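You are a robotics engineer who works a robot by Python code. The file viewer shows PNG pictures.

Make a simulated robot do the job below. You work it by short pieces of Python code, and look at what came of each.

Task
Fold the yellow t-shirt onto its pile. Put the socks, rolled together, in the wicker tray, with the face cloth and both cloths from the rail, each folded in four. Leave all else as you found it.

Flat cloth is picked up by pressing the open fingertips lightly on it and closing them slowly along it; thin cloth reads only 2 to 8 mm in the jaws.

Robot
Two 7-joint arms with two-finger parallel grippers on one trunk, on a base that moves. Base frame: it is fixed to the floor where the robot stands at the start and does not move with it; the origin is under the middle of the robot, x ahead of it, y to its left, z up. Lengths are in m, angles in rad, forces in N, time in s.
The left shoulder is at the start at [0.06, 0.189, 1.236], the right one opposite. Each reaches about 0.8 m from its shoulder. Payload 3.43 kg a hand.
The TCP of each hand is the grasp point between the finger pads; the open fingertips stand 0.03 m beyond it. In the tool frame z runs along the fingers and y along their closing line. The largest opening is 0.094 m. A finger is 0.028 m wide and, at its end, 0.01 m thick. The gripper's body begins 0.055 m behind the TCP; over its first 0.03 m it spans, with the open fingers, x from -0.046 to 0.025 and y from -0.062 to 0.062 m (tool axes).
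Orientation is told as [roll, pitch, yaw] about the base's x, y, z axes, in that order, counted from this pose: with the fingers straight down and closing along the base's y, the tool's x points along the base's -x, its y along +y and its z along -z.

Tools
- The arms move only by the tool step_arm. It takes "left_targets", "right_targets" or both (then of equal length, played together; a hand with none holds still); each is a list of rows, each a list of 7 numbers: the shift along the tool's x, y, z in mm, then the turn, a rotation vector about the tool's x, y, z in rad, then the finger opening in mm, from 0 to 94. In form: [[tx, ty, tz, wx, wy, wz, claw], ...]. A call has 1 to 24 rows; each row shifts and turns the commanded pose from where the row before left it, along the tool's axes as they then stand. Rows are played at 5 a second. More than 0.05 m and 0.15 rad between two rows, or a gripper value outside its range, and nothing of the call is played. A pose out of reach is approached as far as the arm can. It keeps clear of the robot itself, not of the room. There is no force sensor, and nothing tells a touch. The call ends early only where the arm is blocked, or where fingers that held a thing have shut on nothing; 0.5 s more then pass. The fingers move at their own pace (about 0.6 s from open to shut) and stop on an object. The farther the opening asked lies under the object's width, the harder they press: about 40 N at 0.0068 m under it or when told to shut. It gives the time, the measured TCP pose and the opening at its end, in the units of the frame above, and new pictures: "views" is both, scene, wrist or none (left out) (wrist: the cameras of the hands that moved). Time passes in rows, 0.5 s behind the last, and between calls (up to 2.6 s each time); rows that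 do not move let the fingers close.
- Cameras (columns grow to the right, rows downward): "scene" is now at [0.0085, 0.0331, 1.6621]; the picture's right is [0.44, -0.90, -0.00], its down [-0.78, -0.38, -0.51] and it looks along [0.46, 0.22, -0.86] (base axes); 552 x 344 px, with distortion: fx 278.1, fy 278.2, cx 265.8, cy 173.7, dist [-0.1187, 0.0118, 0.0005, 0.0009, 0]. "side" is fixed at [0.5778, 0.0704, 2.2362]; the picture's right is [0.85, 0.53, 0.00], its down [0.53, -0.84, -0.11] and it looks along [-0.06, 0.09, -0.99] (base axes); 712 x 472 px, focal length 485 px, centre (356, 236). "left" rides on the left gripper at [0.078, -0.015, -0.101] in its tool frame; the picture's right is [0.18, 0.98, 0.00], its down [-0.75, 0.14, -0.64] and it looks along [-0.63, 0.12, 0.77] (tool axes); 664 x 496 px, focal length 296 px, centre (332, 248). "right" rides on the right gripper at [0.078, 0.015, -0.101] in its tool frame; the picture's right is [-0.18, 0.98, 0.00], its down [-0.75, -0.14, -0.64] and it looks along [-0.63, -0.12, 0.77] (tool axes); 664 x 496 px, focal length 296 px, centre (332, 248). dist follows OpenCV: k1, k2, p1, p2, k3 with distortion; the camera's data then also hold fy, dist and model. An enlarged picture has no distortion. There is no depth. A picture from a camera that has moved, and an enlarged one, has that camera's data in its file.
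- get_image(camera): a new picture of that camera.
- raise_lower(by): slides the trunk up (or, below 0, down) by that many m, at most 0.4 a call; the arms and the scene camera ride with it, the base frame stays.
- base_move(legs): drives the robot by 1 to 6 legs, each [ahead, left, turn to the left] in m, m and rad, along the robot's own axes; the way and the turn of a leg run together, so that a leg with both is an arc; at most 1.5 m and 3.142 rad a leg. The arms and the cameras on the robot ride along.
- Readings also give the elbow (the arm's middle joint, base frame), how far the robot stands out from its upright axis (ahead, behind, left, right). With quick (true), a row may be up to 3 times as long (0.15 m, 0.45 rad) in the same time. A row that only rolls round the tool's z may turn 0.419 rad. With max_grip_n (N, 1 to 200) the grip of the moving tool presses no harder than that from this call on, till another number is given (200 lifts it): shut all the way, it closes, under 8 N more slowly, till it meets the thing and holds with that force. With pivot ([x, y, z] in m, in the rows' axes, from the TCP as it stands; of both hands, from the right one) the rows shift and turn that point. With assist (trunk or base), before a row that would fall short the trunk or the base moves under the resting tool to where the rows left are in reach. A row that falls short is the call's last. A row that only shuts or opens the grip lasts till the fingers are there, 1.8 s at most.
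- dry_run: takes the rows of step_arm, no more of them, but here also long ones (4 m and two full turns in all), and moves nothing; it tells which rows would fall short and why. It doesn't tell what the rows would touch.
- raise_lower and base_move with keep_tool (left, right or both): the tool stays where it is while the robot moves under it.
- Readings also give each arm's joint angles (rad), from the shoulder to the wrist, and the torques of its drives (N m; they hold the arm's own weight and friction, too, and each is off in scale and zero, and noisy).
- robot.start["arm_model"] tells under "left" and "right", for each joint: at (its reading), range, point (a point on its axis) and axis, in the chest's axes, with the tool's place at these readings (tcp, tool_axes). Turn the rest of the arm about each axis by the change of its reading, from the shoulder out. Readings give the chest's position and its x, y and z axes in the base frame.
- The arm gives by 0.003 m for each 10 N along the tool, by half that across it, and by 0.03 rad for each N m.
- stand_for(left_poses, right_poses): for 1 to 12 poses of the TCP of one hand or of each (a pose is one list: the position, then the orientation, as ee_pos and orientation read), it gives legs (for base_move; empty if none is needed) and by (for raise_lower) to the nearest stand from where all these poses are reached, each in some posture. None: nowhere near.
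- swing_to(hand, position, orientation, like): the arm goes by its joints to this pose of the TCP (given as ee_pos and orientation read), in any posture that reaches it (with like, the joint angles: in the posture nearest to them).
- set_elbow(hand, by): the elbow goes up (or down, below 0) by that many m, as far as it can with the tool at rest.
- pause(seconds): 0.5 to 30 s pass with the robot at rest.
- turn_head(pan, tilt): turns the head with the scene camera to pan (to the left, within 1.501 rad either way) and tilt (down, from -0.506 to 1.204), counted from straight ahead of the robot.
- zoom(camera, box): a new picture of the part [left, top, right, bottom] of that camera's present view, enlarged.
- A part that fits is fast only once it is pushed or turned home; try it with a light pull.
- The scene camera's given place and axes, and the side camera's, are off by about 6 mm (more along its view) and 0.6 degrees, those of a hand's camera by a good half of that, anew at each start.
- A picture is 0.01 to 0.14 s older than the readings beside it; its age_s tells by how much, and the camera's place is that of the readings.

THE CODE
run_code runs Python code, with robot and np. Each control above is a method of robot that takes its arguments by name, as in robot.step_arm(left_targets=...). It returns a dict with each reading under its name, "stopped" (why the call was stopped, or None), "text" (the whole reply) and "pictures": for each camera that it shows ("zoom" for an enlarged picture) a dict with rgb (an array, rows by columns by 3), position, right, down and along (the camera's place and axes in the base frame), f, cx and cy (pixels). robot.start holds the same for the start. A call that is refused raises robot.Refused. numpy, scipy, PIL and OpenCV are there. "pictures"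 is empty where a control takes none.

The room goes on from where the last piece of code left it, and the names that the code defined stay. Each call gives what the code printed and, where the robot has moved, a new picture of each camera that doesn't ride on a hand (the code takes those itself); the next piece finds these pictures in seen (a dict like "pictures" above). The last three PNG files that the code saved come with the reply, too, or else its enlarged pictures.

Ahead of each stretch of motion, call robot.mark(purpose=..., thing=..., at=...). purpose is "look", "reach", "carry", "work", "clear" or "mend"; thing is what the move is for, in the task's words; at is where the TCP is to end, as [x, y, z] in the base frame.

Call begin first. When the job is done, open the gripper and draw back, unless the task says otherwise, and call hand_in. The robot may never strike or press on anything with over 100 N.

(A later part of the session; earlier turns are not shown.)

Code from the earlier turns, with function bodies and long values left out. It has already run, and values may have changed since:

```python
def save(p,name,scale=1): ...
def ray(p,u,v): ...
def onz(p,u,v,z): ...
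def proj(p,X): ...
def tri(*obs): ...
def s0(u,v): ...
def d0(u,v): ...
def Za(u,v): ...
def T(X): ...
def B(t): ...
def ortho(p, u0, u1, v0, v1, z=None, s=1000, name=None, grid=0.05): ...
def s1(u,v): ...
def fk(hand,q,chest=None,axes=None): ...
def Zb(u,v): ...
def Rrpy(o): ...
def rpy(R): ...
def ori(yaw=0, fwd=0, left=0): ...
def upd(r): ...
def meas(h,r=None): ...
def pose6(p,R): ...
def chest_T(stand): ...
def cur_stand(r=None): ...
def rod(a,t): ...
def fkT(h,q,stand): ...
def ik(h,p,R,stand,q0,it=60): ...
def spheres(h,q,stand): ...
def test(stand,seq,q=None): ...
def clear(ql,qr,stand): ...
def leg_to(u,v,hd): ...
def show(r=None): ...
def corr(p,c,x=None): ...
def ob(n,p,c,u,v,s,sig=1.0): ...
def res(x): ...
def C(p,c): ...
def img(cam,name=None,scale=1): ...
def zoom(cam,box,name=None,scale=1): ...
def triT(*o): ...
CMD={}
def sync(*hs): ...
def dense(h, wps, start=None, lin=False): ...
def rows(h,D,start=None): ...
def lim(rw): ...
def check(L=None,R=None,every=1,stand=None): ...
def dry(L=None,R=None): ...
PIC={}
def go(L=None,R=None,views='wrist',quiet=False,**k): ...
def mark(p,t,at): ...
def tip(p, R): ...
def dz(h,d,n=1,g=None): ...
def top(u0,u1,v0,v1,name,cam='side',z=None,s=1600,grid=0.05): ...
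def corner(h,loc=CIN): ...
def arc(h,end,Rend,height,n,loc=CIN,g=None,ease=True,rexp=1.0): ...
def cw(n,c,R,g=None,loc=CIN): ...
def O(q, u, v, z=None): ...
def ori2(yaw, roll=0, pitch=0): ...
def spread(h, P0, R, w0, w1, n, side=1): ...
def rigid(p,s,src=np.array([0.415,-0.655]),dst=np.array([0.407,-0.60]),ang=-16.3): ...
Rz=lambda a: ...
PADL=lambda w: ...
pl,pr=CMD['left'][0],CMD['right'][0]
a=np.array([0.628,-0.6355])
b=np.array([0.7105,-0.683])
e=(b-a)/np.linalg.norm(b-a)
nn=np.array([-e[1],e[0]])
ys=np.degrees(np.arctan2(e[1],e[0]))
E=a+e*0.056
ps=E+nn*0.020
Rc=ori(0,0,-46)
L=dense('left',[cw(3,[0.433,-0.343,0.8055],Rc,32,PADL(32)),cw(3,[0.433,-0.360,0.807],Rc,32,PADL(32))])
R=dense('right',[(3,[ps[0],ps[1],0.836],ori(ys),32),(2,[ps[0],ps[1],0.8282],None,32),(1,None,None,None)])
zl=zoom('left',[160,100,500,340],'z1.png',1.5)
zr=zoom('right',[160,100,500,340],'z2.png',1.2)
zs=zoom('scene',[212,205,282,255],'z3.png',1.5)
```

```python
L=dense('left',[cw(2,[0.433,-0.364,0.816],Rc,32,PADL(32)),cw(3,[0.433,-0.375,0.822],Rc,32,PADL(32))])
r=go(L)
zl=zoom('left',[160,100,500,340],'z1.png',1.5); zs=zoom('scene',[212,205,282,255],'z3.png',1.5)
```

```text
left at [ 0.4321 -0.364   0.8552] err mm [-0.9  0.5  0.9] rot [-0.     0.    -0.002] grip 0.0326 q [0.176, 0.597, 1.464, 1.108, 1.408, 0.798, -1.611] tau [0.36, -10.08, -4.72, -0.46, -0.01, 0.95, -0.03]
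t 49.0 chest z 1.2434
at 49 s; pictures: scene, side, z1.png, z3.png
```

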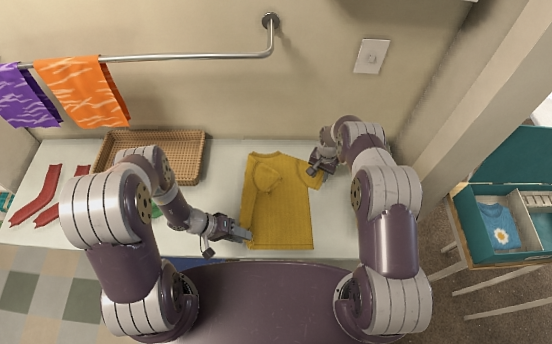

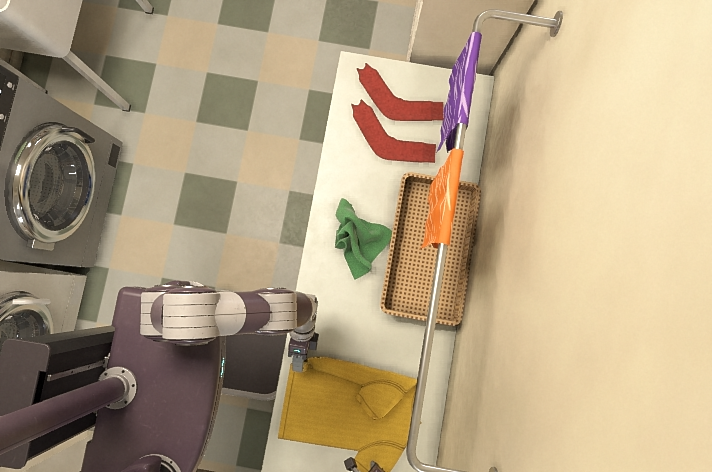

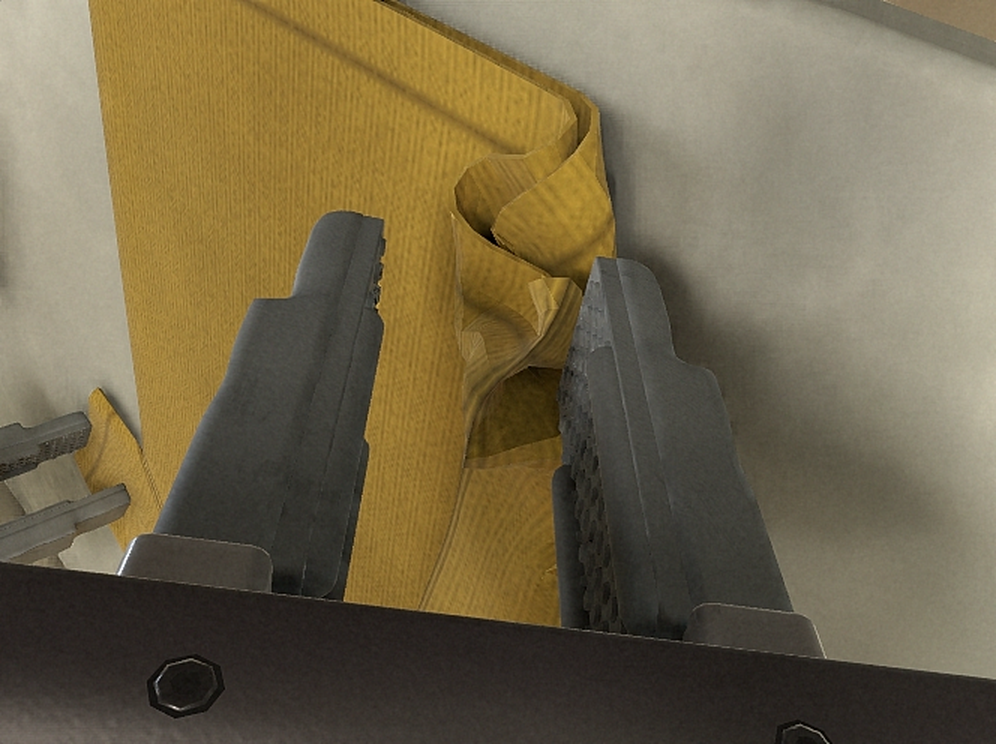

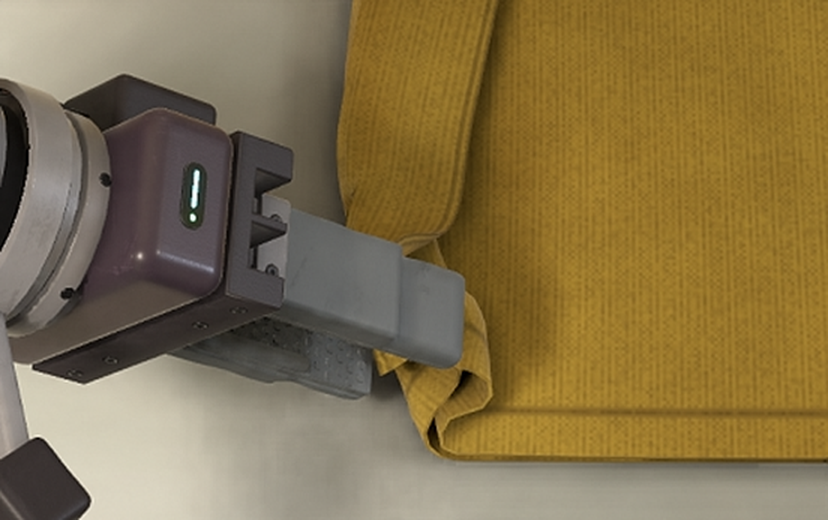

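```python
Rc=ori(0,0,-12); P0=np.array([0.433,-0.376,0.816])
L=dense('left',[cw(5,P0,Rc,30,PADL(30))])+spread('left',P0,Rc,30,0,4)
L+=[L[-1]]
dry(L); r=go(L)
zl=zoom('left',[160,100,500,340],'z1.png',1.5); zs=zoom('scene',[212,205,282,255],'z3.png',1.5)
```

```text
left 10 (4.2, 0.119); every row is in reach
model: err 0.0001 {'arms': (0.176, 4), 'rail': (0.183, 0), 'wall': (0.118, 0), 'frame': (0.232, 0)} [-0.28  0.39  1.45  1.27  1.68  0.2  -1.41] [0.03 1.23 0.5  0.79 0.   0.62 0.5 ]
left at [ 0.4324 -0.3696  0.8465] err mm [-0.6  0.1  1.2] rot [-0.006  0.    -0.003] grip 0.0024 q [-0.279, 0.363, 1.475, 1.267, 1.669, 0.208, -1.4] tau [-0.52, -9.4, -6.2, -0.98, 0.06, 0.14, 0.06]
t 51.4 chest z 1.2434
at 51 s; pictures: scene, side, z1.png, z3.png
```

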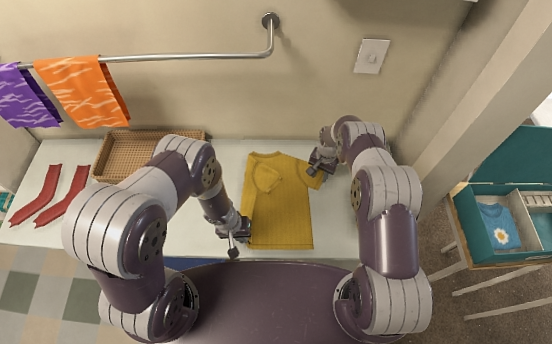

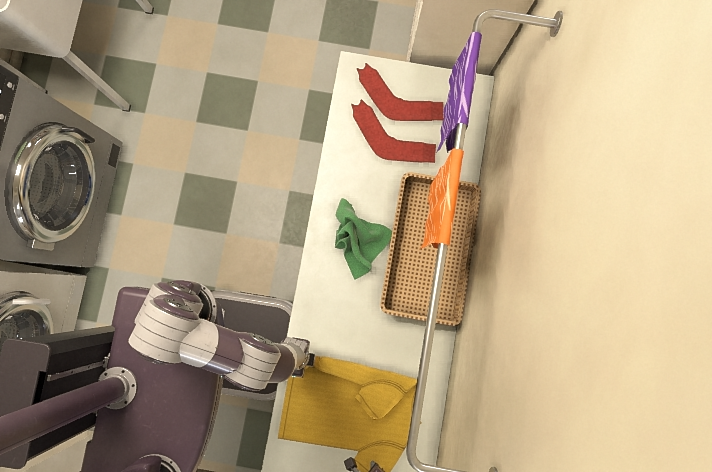

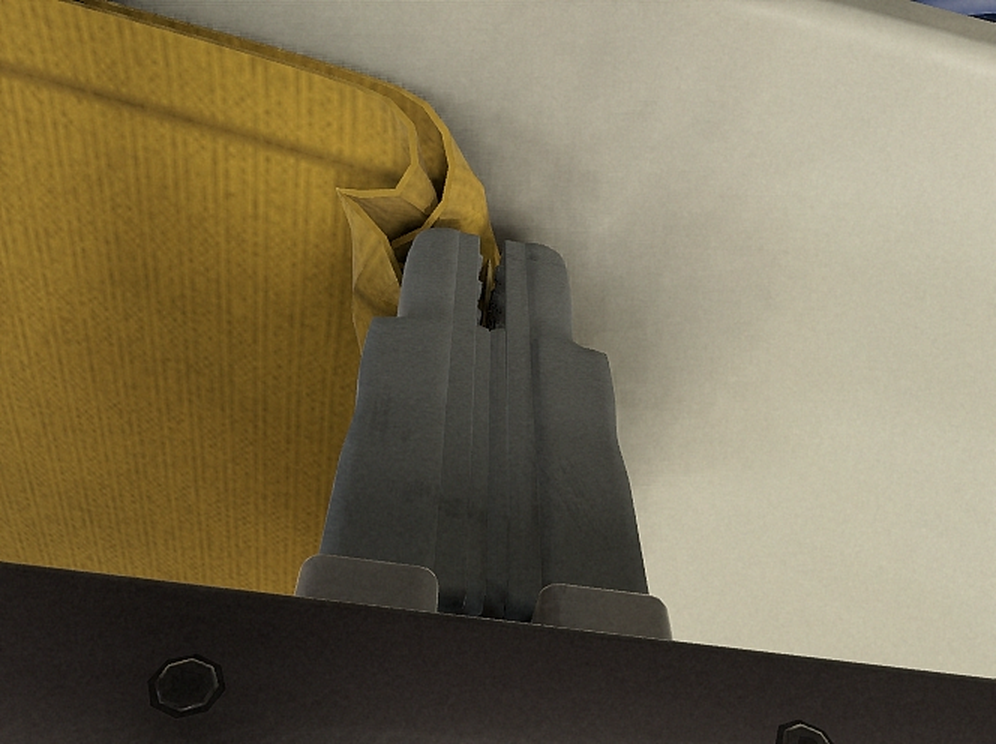

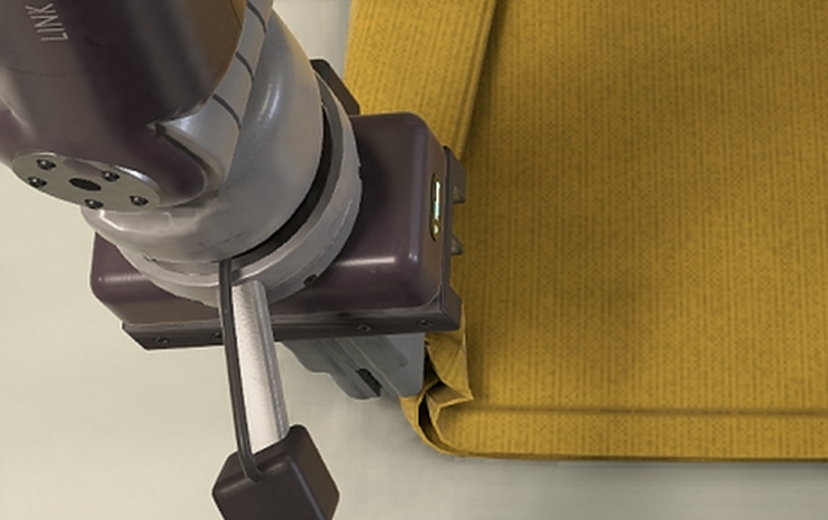

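```python
TIP=np.array([0,0,0.03])
L=dense('left',[cw(5,[0.420,-0.343,0.843],ori(0,0,-8),0,TIP)])
r=go(L)
zl=zoom('left',[160,100,500,340],'z1.png',1.5); zs=zoom('scene',[212,205,282,255],'z3.png',1.5); save(img('right'),'r.png',1)
```

```text
left at [ 0.419  -0.3387  0.8738] err mm [-1.   0.1  1.1] rot [-0.     0.002 -0.003] grip 0.0024 q [-0.227, 0.213, 1.466, 1.438, 1.618, 0.136, -1.405] tau [-0.45, -8.52, -6.55, -1.05, 0.01, 0.02, 0.06]
t 52.8 chest z 1.2434
at 53 s; pictures: scene, side, z1.png, z3.png, r.png
```

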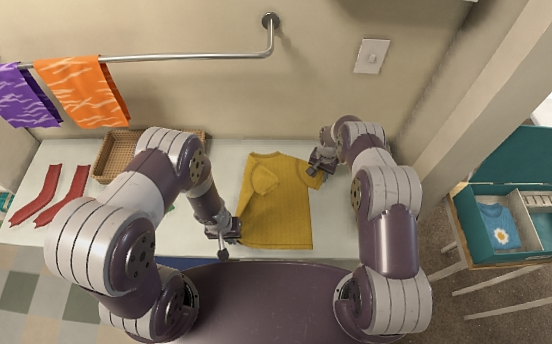

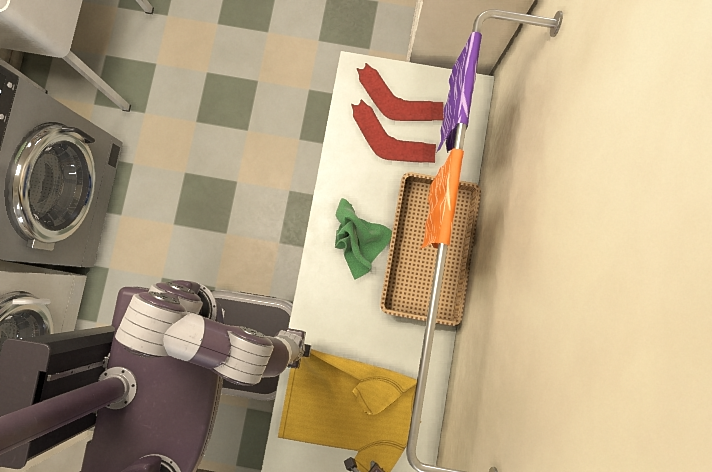

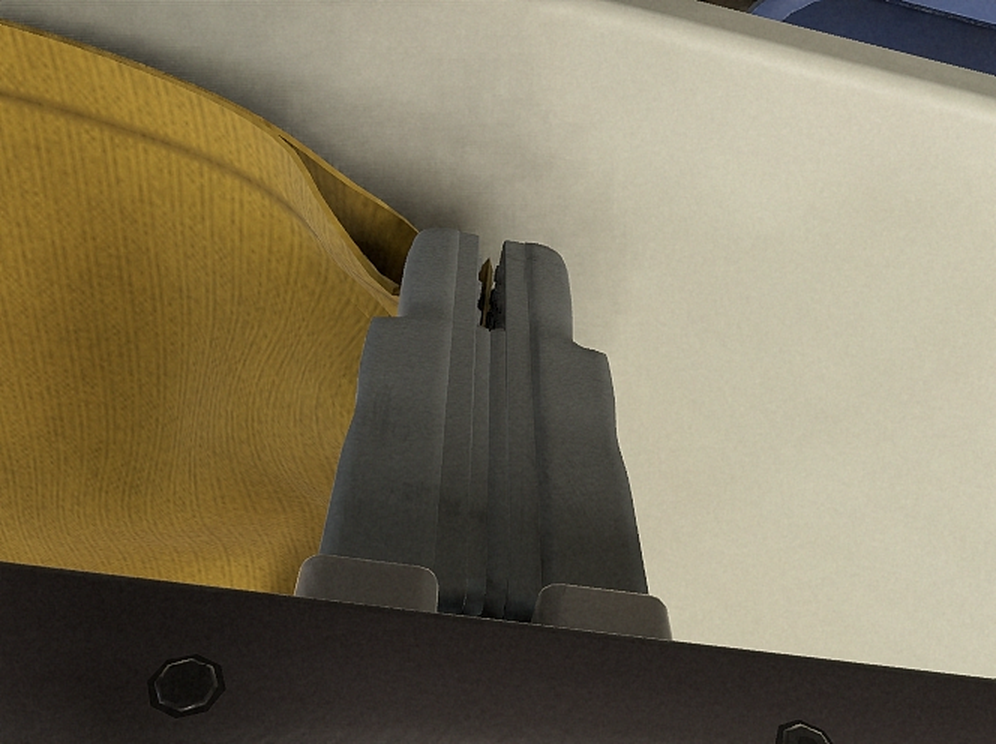

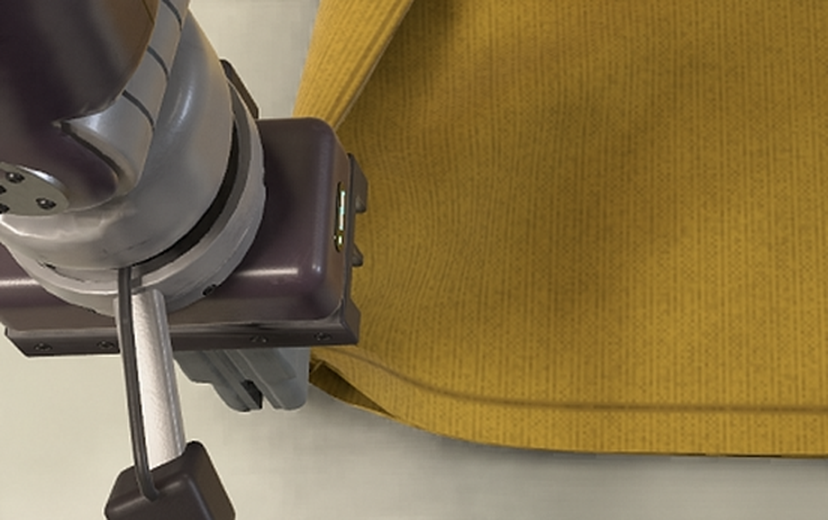

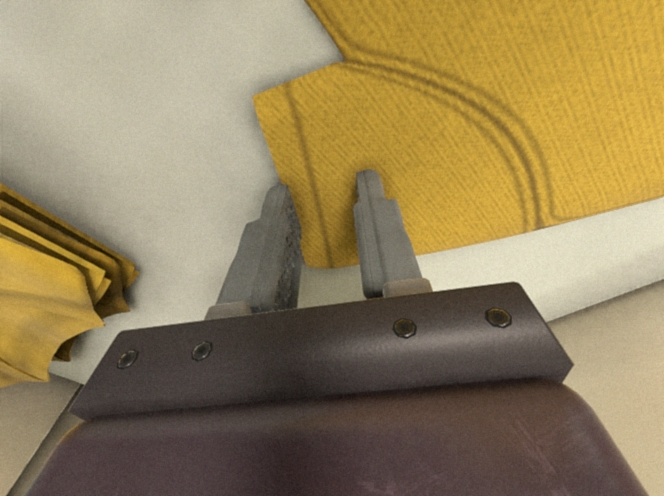

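```python
L=dense('left',[cw(4,[0.419,-0.346,0.826],ori(0,0,14),0,TIP),cw(2,[0.418,-0.368,0.823],ori(0,0,26),0,TIP),cw(3,[0.417,-0.397,0.813],ori(0,0,38),0,TIP)])
dry(L)
```

```text
left 9 (15.8, 0.105); every row is in reach
model: err 0.0001 {'arms': (0.011, 8), 'rail': (0.183, 0), 'wall': (0.118, 0), 'frame': (0.232, 0)} [-0.91  1.18  0.41  1.48  2.52 -0.71 -1.63] [0.03 1.23 0.5  0.79 0.   0.62 0.5 ]
at 53 s; pictures: scene, side
```

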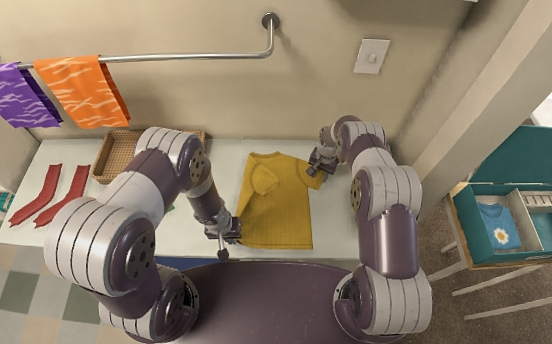

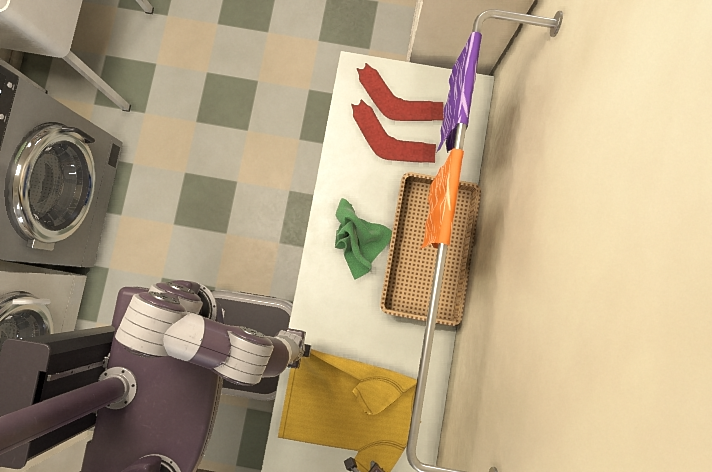

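```python
Rc=ori(0,0,32)
L=dense('left',[cw(4,[0.419,-0.346,0.826],ori(0,0,14),0,TIP),cw(2,[0.418,-0.368,0.823],ori(0,0,24),0,TIP),cw(3,[0.417,-0.396,0.813],Rc,0,TIP)])
r=go(L)
zl=zoom('left',[160,100,500,340],'z1.png',1.5); zs=zoom('scene',[212,205,282,255],'z3.png',1.5); top(0.37,0.86,-0.72,-0.25,'o1.png');
```

```text
left at [ 0.4157 -0.4122  0.8401] err mm [-1.3 -0.3  1.7] rot [-0.001 -0.002 -0.003] grip 0.0024 q [-0.88, 0.979, 0.684, 1.412, 2.494, -0.609, -1.641] tau [0.34, -13.9, -5.57, -0.38, 0.04, -0.51, -0.02]
t 55.4 chest z 1.2425
at 56 s; pictures: scene, side, z1.png, z3.png, o1.png
```

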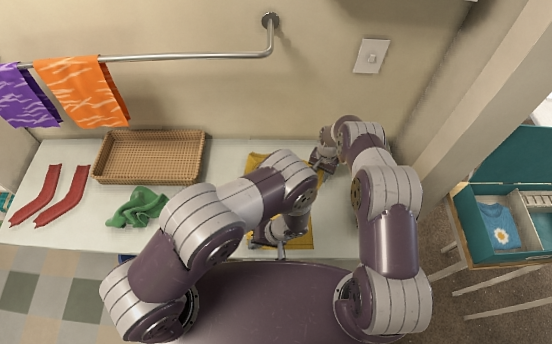

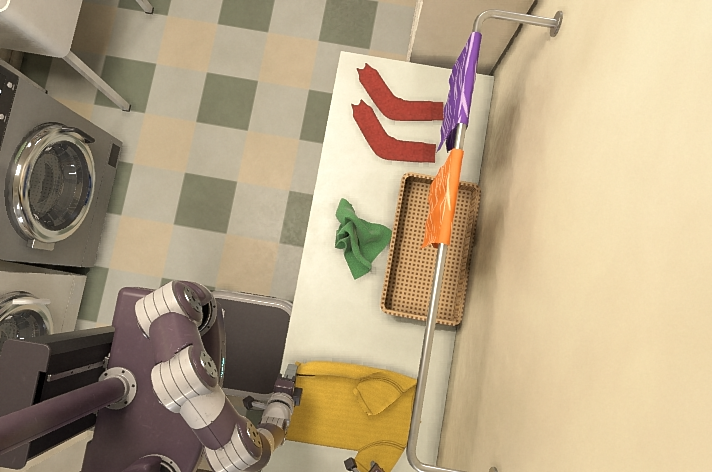

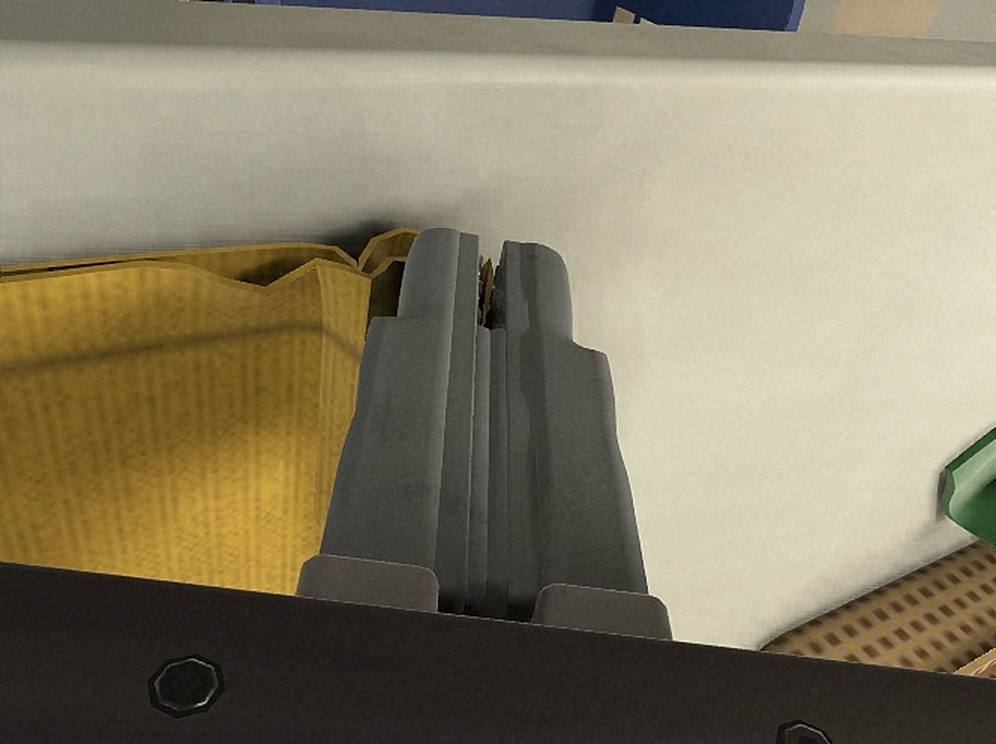

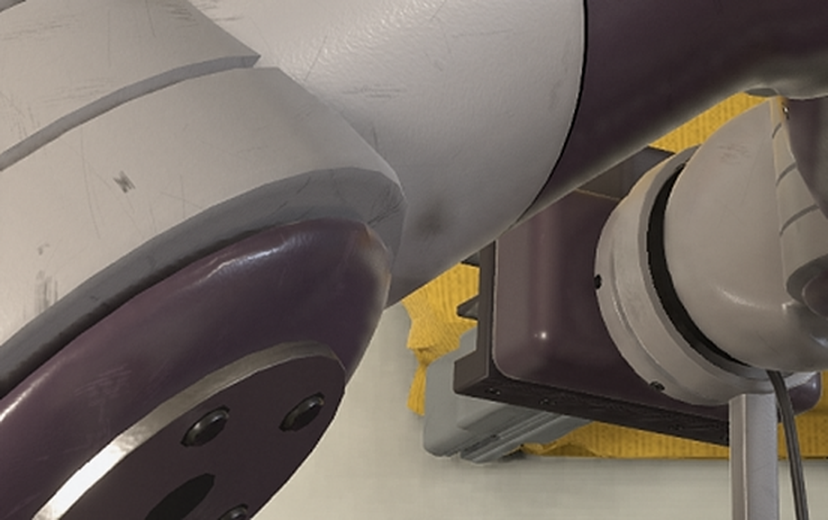

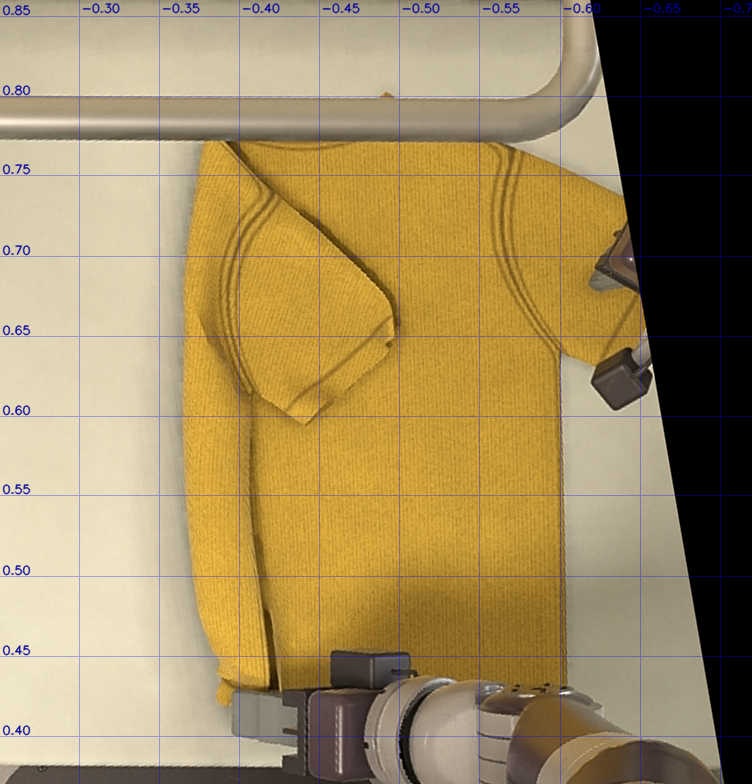

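```python
mark('reach','yellow t-shirt',[0.43,-0.585,0.83])
Rn=ori(0,8,0)
L=dense('left',[cw(3,[0.416,-0.424,0.814],ori(0,0,26),0,TIP),cw(3,[0.417,-0.428,0.813],ori(0,0,12),22,TIP),cw(4,[0.419,-0.472,0.811],ori(0,2,0),22,TIP),cw(3,[0.422,-0.52,0.84],ori(0,6,-3),28,TIP),cw(3,[0.428,-0.583,0.828],Rn,30,TIP)])
dry(L)
```

```text
left 16 (25.0, 0.081); every row is in reach
model: err 0.0002 {'arms': (-0.002, 15), 'rail': (0.183, 0), 'wall': (0.118, 0), 'frame': (0.231, 0)} [-1.02  0.86  0.69  1.35  2.52 -0.2  -1.53] [0.03 1.23 0.5  0.79 0.   0.62 0.5 ]
at 56 s; pictures: scene, side
```

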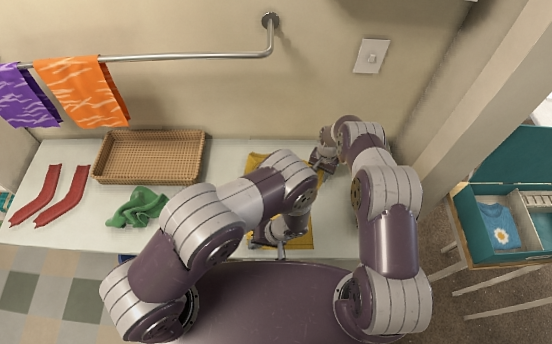

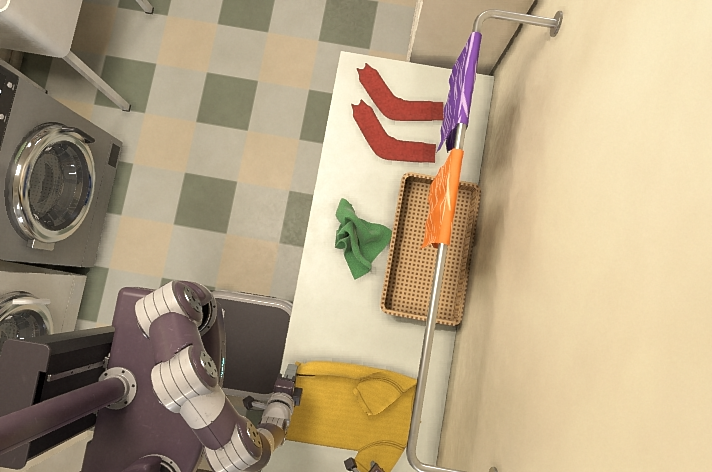

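```python
r=go(L[:13])
zl=zoom('left',[200,60,620,360],'z1.png',1.5); top(0.37,0.86,-0.72,-0.25,'o1.png');
```

```text
left at [ 0.4179 -0.519   0.8714] err mm [-1.  -0.6  1.6] rot [ 0.004 -0.    -0.003] grip 0.0264 q [-0.902, 0.567, 1.03, 1.395, 2.285, -0.068, -1.401] tau [0.21, -12.43, -6.97, -1.58, -0.1, 0.13, -0.06]
t 58.7 chest z 1.2425
at 59 s; pictures: scene, side, z1.png, o1.png
```

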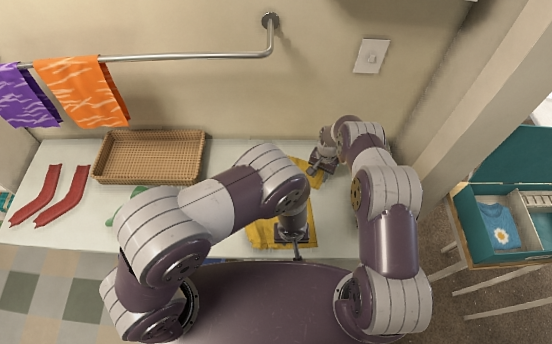

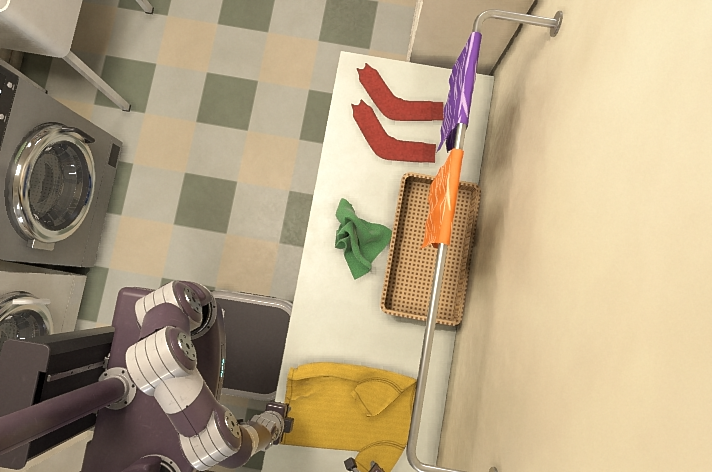

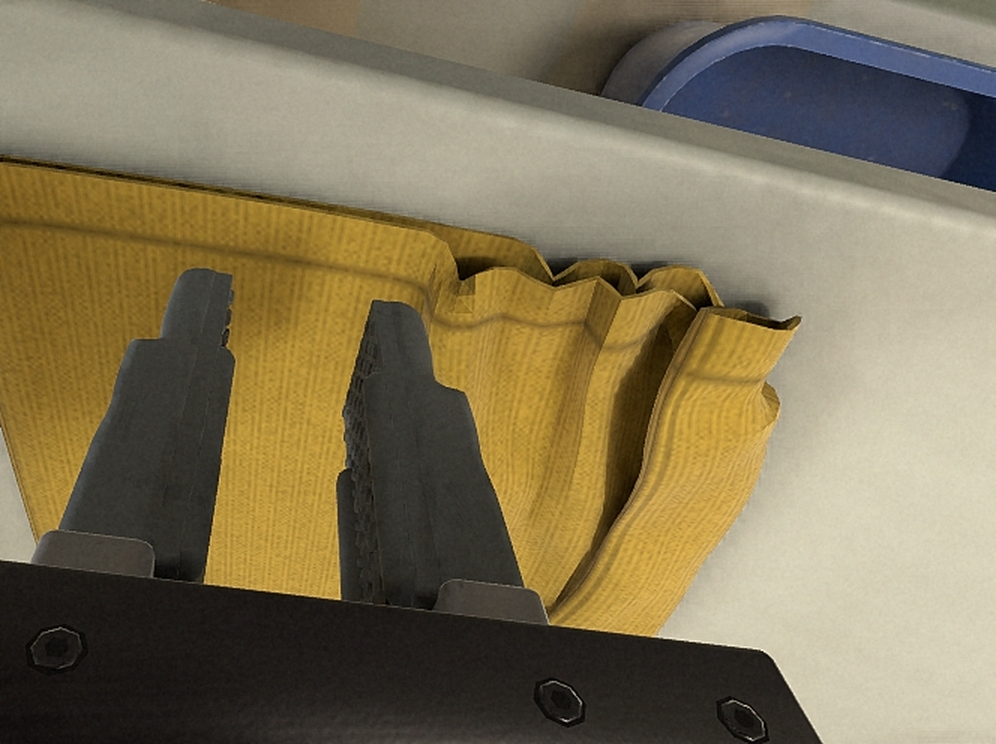

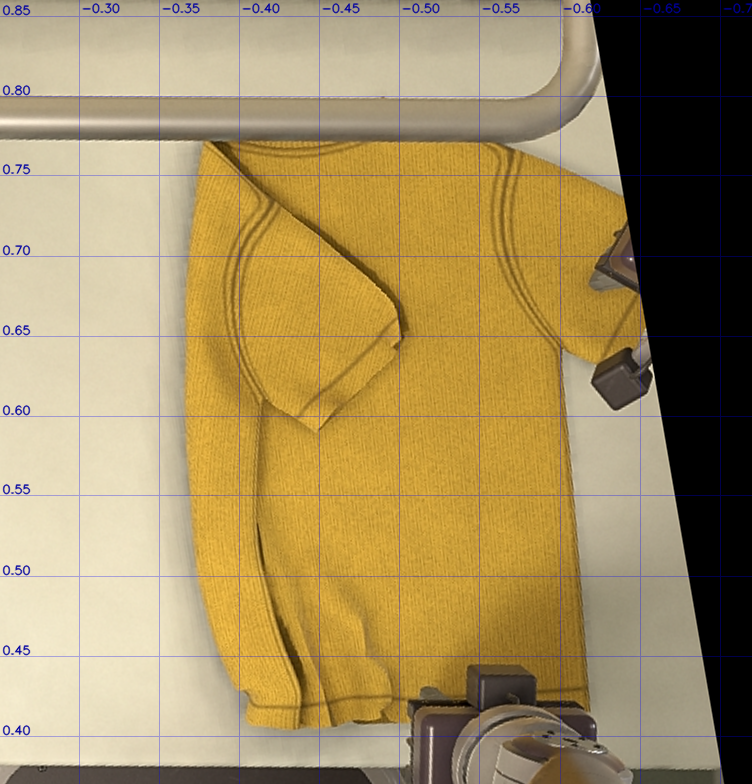

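```python
for u,v,f in [(0.428,-0.60,0),(0.428,-0.60,8),(0.428,-0.60,16),(0.45,-0.598,0),(0.428,-0.63,0),(0.428,-0.66,0),(0.47,-0.68,0)]:
    L=dense('left',[cw(5,[u,v,0.803],ori(0,f,0),28,TIP)]); print(u,v,f); dry(L)
```

```text
0.428 -0.6 0
left 5 (18.0, 0.023); left hand would fall short: row 4, 5 (row 4: joint 5 at its end (1 is at the shoulder); short by 0.013 m and 0.017 rad; another posture of the arm reaches the last pose; with assist the robot looks for a place from which the rows are in reach)
model: err 0.0181 {'arms': (-0.018, 4), 'rail': (0.183, 0), 'wall': (0.118, 0), 'frame': (0.232, 0)} [-1.    1.36 -0.14  1.74  2.83 -0.15 -1.85] [0.03 1.23 0.5  0.79 0.   0.62 0.5 ]
0.428 -0.6 8
left 5 (17.9, 0.013); every row is in reach
model: err 0.0 {'arms': (-0.004, 4), 'rail': (0.183, 0), 'wall': (0.118, 0), 'frame': (0.232, 0)} [-1.05  1.02  0.56  1.32  2.53 -0.21 -1.51] [0.03 1.23 0.5  0.79 0.   0.62 0.5 ]
0.428 -0.6 16
left 5 (18.0, 0.036); every row is in reach
model: err 0.0 {'arms': (0.019, 4), 'rail': (0.183, 0), 'wall': (0.118, 0), 'frame': (0.232, 0)} [-1.12  0.79  1.09  0.91  2.27 -0.33 -1.21] [0.03 1.23 0.5  0.79 0.   0.62 0.5 ]
0.45 -0.598 0
left 5 (18.6, 0.023); left hand would fall short: row 4, 5 (row 4: joint 5 at its end (1 is at the shoulder); short by 0.018 m and 0.017 rad; another posture of the arm reaches the last pose; with assist the robot looks for a place from which the rows are in reach)
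model: err 0.0213 {'arms': (-0.011, 4), 'rail': (0.183, 0), 'wall': (0.118, 0), 'frame': (0.232, 0)} [-0.96  1.35 -0.1   1.68  2.83 -0.18 -1.89] [0.03 1.23 0.5  0.79 0.   0.62 0.5 ]
0.428 -0.63 0
left 5 (23.6, 0.023); left hand would fall short: row 3, 4, 5 (row 3: joint 5 at its end (1 is at the shoulder); short by 0.003 m and 0.0 rad; another posture of the arm reaches the last pose; with assist the robot looks for a place from which the rows are in reach)
model: err 0.0253 {'arms': (-0.025, 4), 'rail': (0.183, 0), 'wall': (0.118, 0), 'frame': (0.232, 0)} [-1.05  1.37 -0.11  1.63  2.83 -0.22 -1.8 ] [0.03 1.23 0.5  0.79 0.   0.62 0.5 ]
0.428 -0.66 0
left 5 (29.3, 0.023); left hand would fall short: row 3, 4, 5 (row 3: joint 5 at its end (1 is at the shoulder); short by 0.02 m and 0.017 rad; another posture of the arm reaches the last pose; with assist the robot looks for a place from which the rows are in reach)
model: err 0.0329 {'arms': (-0.029, 4), 'rail': (0.183, 0), 'wall': (0.118, 0), 'frame': (0.232, 0)} [-1.09  1.4  -0.11  1.53  2.83 -0.29 -1.77] [0.03 1.23 0.5  0.79 0.   0.62 0.5 ]
0.47 -0.68 0
left 5 (34.7, 0.023); left hand would fall short: row 3, 4, 5 (row 3: joint 5 at its end (1 is at the shoulder); short by 0.031 m and 0.017 rad; another posture of the arm reaches the last pose; with assist the robot looks for a place from which the rows are in reach)
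model: err 0.0447 {'arms': (-0.025, 3), 'rail': (0.183, 0), 'wall': (0.118, 0), 'frame': (0.232, 0)} [-1.05  1.45 -0.11  1.36  2.83 -0.4  -1.82] [0.03 1.23 0.5  0.79 0.   0.62 0.5 ]
at 59 s; pictures: scene, side
```

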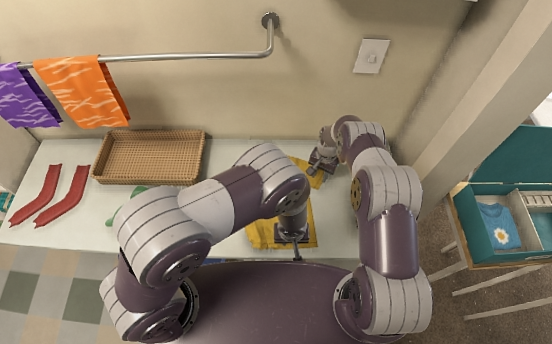

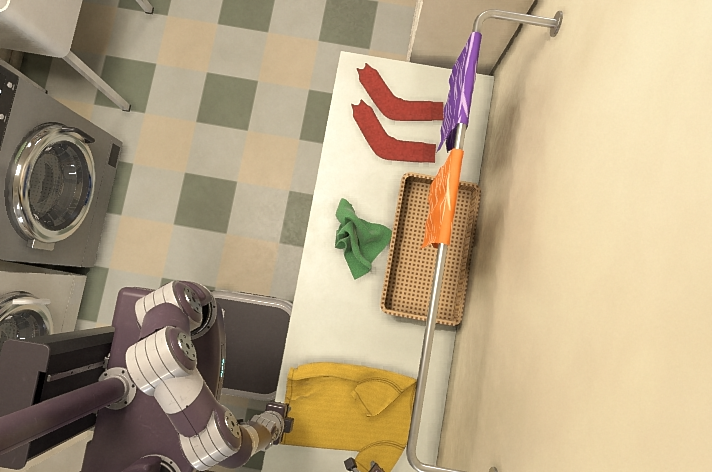

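```python
Rn=ori(3,14,0); RC=np.array([0.014,0,0.03])
L=dense('left',[cw(5,[0.424,-0.602,0.818],Rn,26,RC)])
dry(L); r=go(L)
zl=zoom('left',[160,100,500,340],'z1.png',1.3); ortho(PIC['left'],0.39,0.51,-0.66,-0.54,z=0.802,s=5000,name='o1.png',grid=0.01);
```

```text
left 5 (17.2, 0.031); every row is in reach
model: err 0.0 {'arms': (0.009, 4), 'rail': (0.183, 0), 'wall': (0.118, 0), 'frame': (0.232, 0)} [-1.08  0.8   0.94  1.07  2.36 -0.3  -1.27] [0.03 1.23 0.5  0.79 0.   0.62 0.5 ]
left at [ 0.4287 -0.6022  0.8518] err mm [-1.6 -0.9  1.3] rot [0.005 0.    0.001] grip 0.0264 q [-1.089, 0.801, 0.913, 1.1, 2.334, -0.302, -1.239] tau [0.31, -14.86, -7.87, -2.75, -0.14, -0.06, 0.0]
t 60.0 chest z 1.2428
at 60 s; pictures: scene, side, z1.png, o1.png
```

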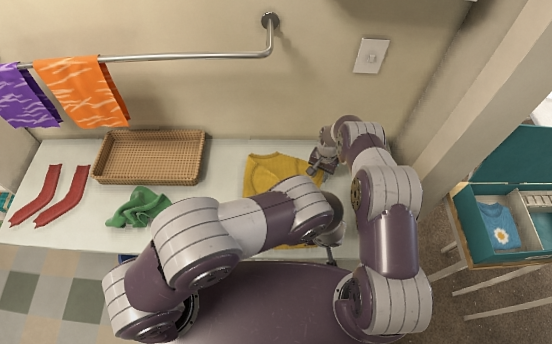

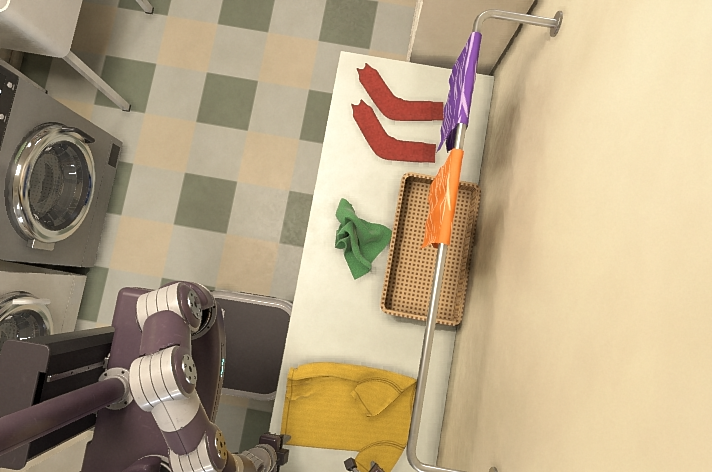

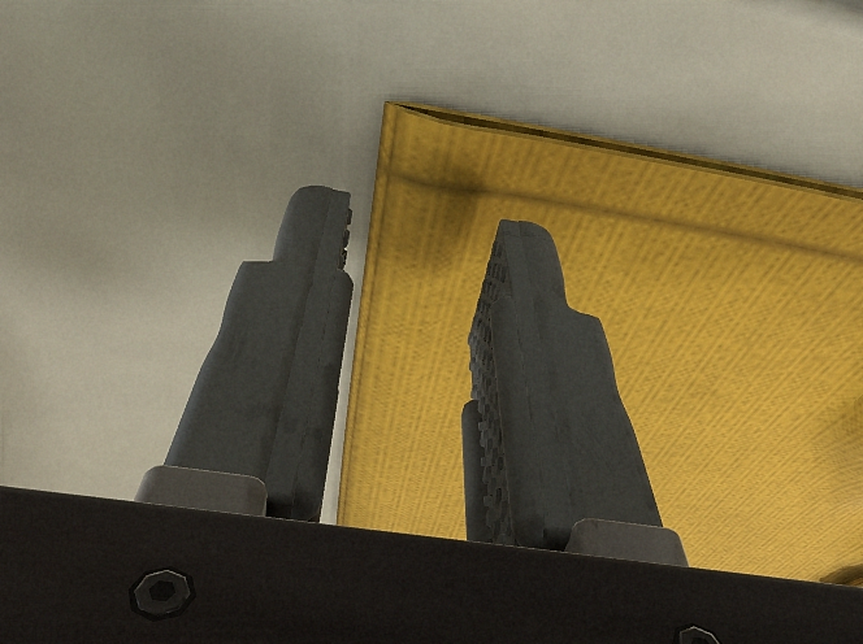

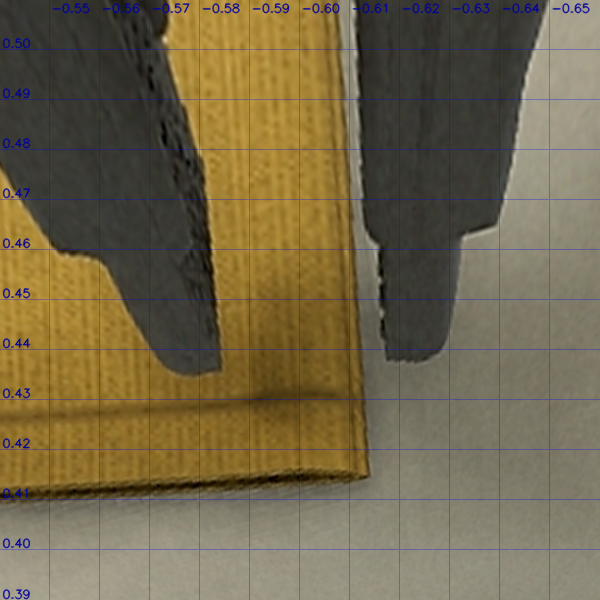

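```python
mark('work','yellow t-shirt',[0.69,-0.44,0.845])
def pinch(h,w0,n,side=1,frac=1.0,start=None):
    p,R=start or CMD[h]; d=R[:,1]*side; d=np.array([d[0],d[1],0])
    D=[(p+d*frac*(w0-max(w,3))/2000,R,float(w)) for w in np.linspace(w0,0,n+1)[1:]]
    return D+[D[-1]]
L=dense('left',[cw(3,[0.429,-0.598,0.7985],Rn,26,RC),(1,None,None,None)]); L+=pinch('left',26,5,start=L[-1][:2])
R=dense('right',[(3,None,None,None)])+pinch('right',32,6)
dry(L,R); r=go(L,R)
zoom('left',[160,100,500,340],'z1.png',1.3); zoom('right',[160,100,500,340],'z2.png',1.3); top(0.37,0.86,-0.72,-0.25,'o1.png');
```

```text
left 10 (10.6, 0.0); right 10 (2.7, 0.0); every row is in reach
model: err 0.0001 {'arms': (0.01, 0), 'rail': (0.179, 7), 'wall': (0.111, 7), 'frame': (0.231, 0)} [-1.05  0.83  0.99  1.03  2.25 -0.27 -1.19] [-0.    1.28  0.46  0.74 -0.    0.65  0.54]
left at [ 0.4337 -0.5865  0.8329] err mm [-1.  -0.7  1.9] rot [0.002 0.003 0.001] grip 0.0038 q [-1.056, 0.826, 0.972, 1.049, 2.251, -0.271, -1.185] tau [-0.03, -13.61, -6.94, -1.82, 0.01, -0.22, -0.02]
right at [ 0.6936 -0.6344  0.8315] err mm [-0.1 -0.9  3.3] rot [ 0.003 -0.002  0.004] grip 0.0049 q [0.002, 1.257, 0.476, 0.761, 0.002, 0.644, 0.529] tau [-0.83, -12.77, -6.81, -2.85, 0.22, -0.28, -0.02]
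t 62.1 chest z 1.2428
at 62 s; pictures: scene, side, z1.png, z2.png, o1.png
```

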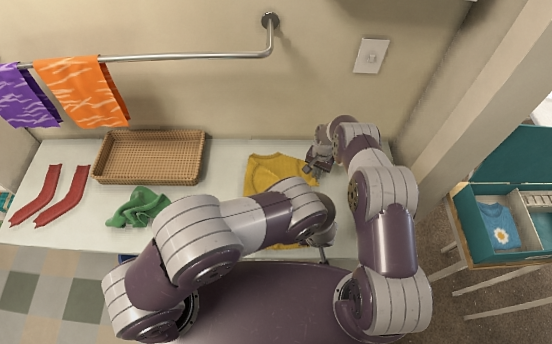

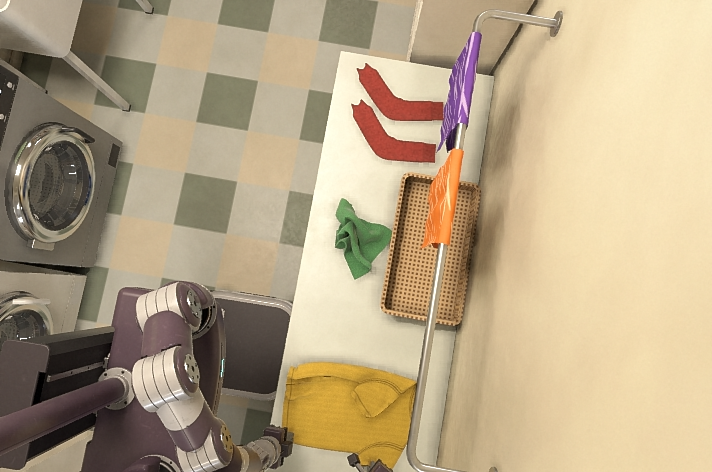

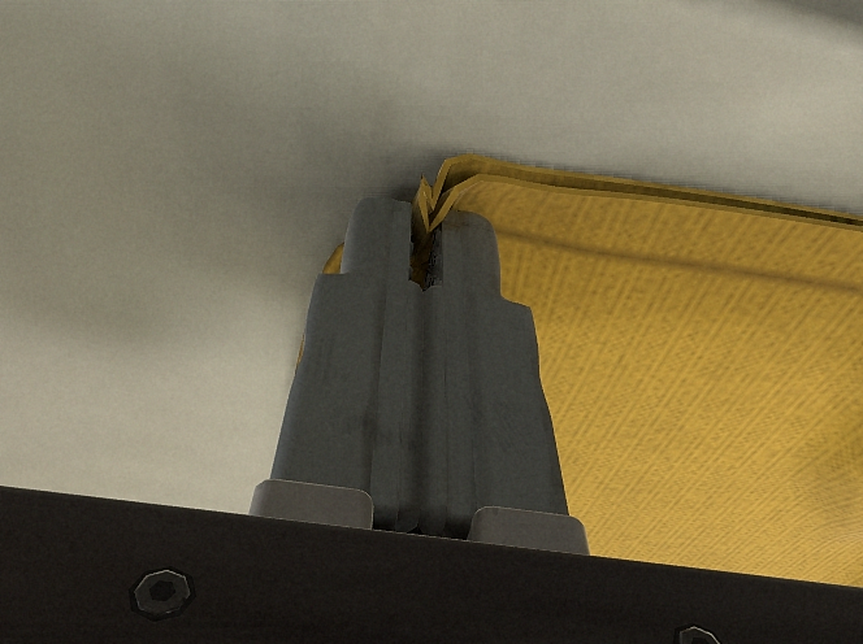

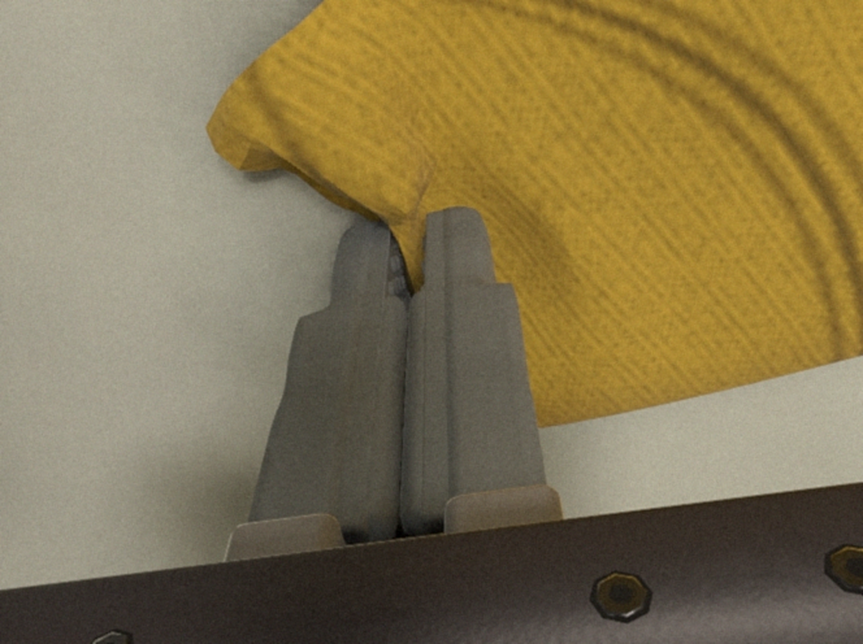

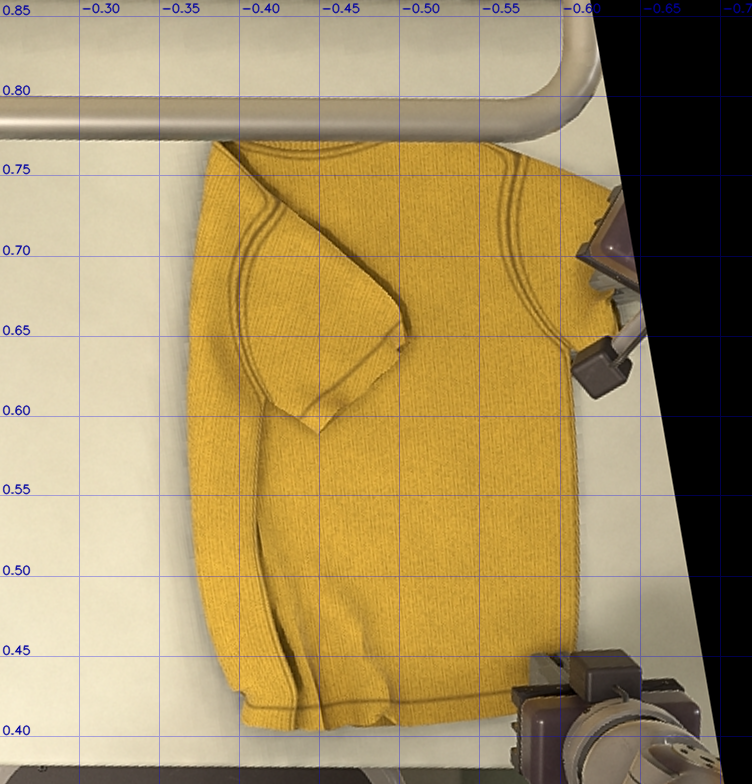

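```python
print(corner('left',TIP),corner('right',TIP))
R=dense('right',[cw(4,[0.693,-0.604,0.836],ori(-20,2,-4),0,TIP),cw(4,[0.692,-0.54,0.855],ori(0,5,-10),0,TIP),cw(4,[0.690,-0.478,0.845],ori(20,8,-16),0,TIP),cw(3,[0.690,-0.452,0.830],ori(28,8,-18),0,TIP)])
L=dense('left',[cw(4,[0.433,-0.580,0.824],ori(2,12,-14),0,TIP),cw(4,[0.431,-0.545,0.838],ori(0,8,-32),0,TIP),cw(4,[0.429,-0.508,0.837],ori(0,4,-44),0,TIP),cw(3,[0.428,-0.492,0.831],ori(0,2,-48),0,TIP)])
dry(L,R)
```

```text
[ 0.4409 -0.5864  0.8038] [ 0.6937 -0.6343  0.8015]
left 15 (13.0, 0.08); right 15 (19.2, 0.092); every row is in reach
model: err 0.0002 {'arms': (0.022, 0), 'rail': (0.113, 8), 'wall': (0.113, 0), 'frame': (0.249, 0)} [-0.25  0.59  1.57  0.99  1.85  0.84 -1.62] [-0.5   1.4   0.31  0.62 -0.44  0.89  0.33]
at 62 s; pictures: scene, side
```

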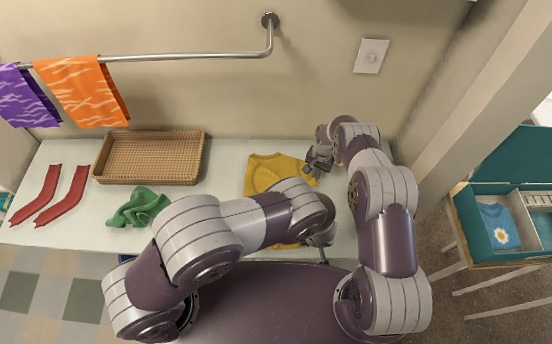

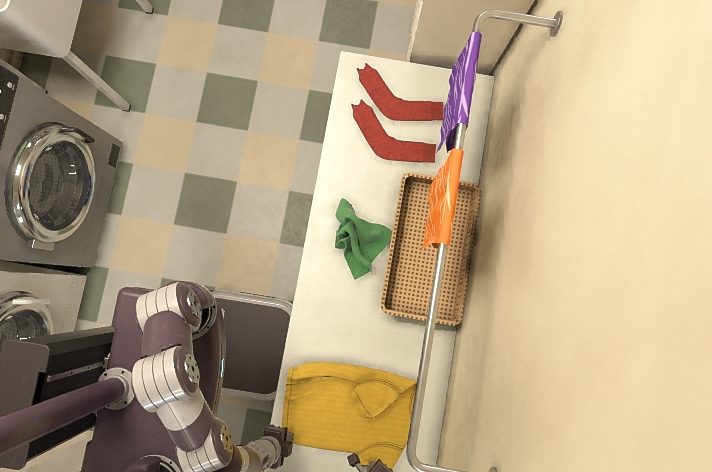

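```python
L=dense('left',[cw(4,[0.441,-0.580,0.825],ori(2,12,-14),0,TIP),cw(4,[0.440,-0.545,0.838],ori(0,8,-32),0,TIP),cw(4,[0.439,-0.505,0.837],ori(0,4,-46),0,TIP)])
r=go(L,R[:12])
save(PIC['left'],'l.png',1.2); save(PIC['right'],'r.png',1.2); top(0.37,0.86,-0.72,-0.25,'o1.png');
```

```text
left at [ 0.4356 -0.4833  0.8584] err mm [-1.6  0.1  0.6] rot [ 0.    -0.002  0.001] grip 0.0037 q [-0.33, 0.471, 1.676, 0.934, 1.923, 0.784, -1.583] tau [-0.23, -10.27, -5.17, -1.56, 0.14, 0.78, 0.04]
right at [ 0.685  -0.4694  0.8732] err mm [-0.9  0.3 -0.3] rot [-0.002 -0.002 -0.   ] grip 0.0047 q [-0.45, 1.213, 0.445, 0.764, -0.461, 0.77, 0.456] tau [-0.08, -16.83, -8.68, -3.48, -0.21, 0.07, -0.01]
t 65.1 chest z 1.2426
at 65 s; pictures: scene, side, l.png, r.png, o1.png
```

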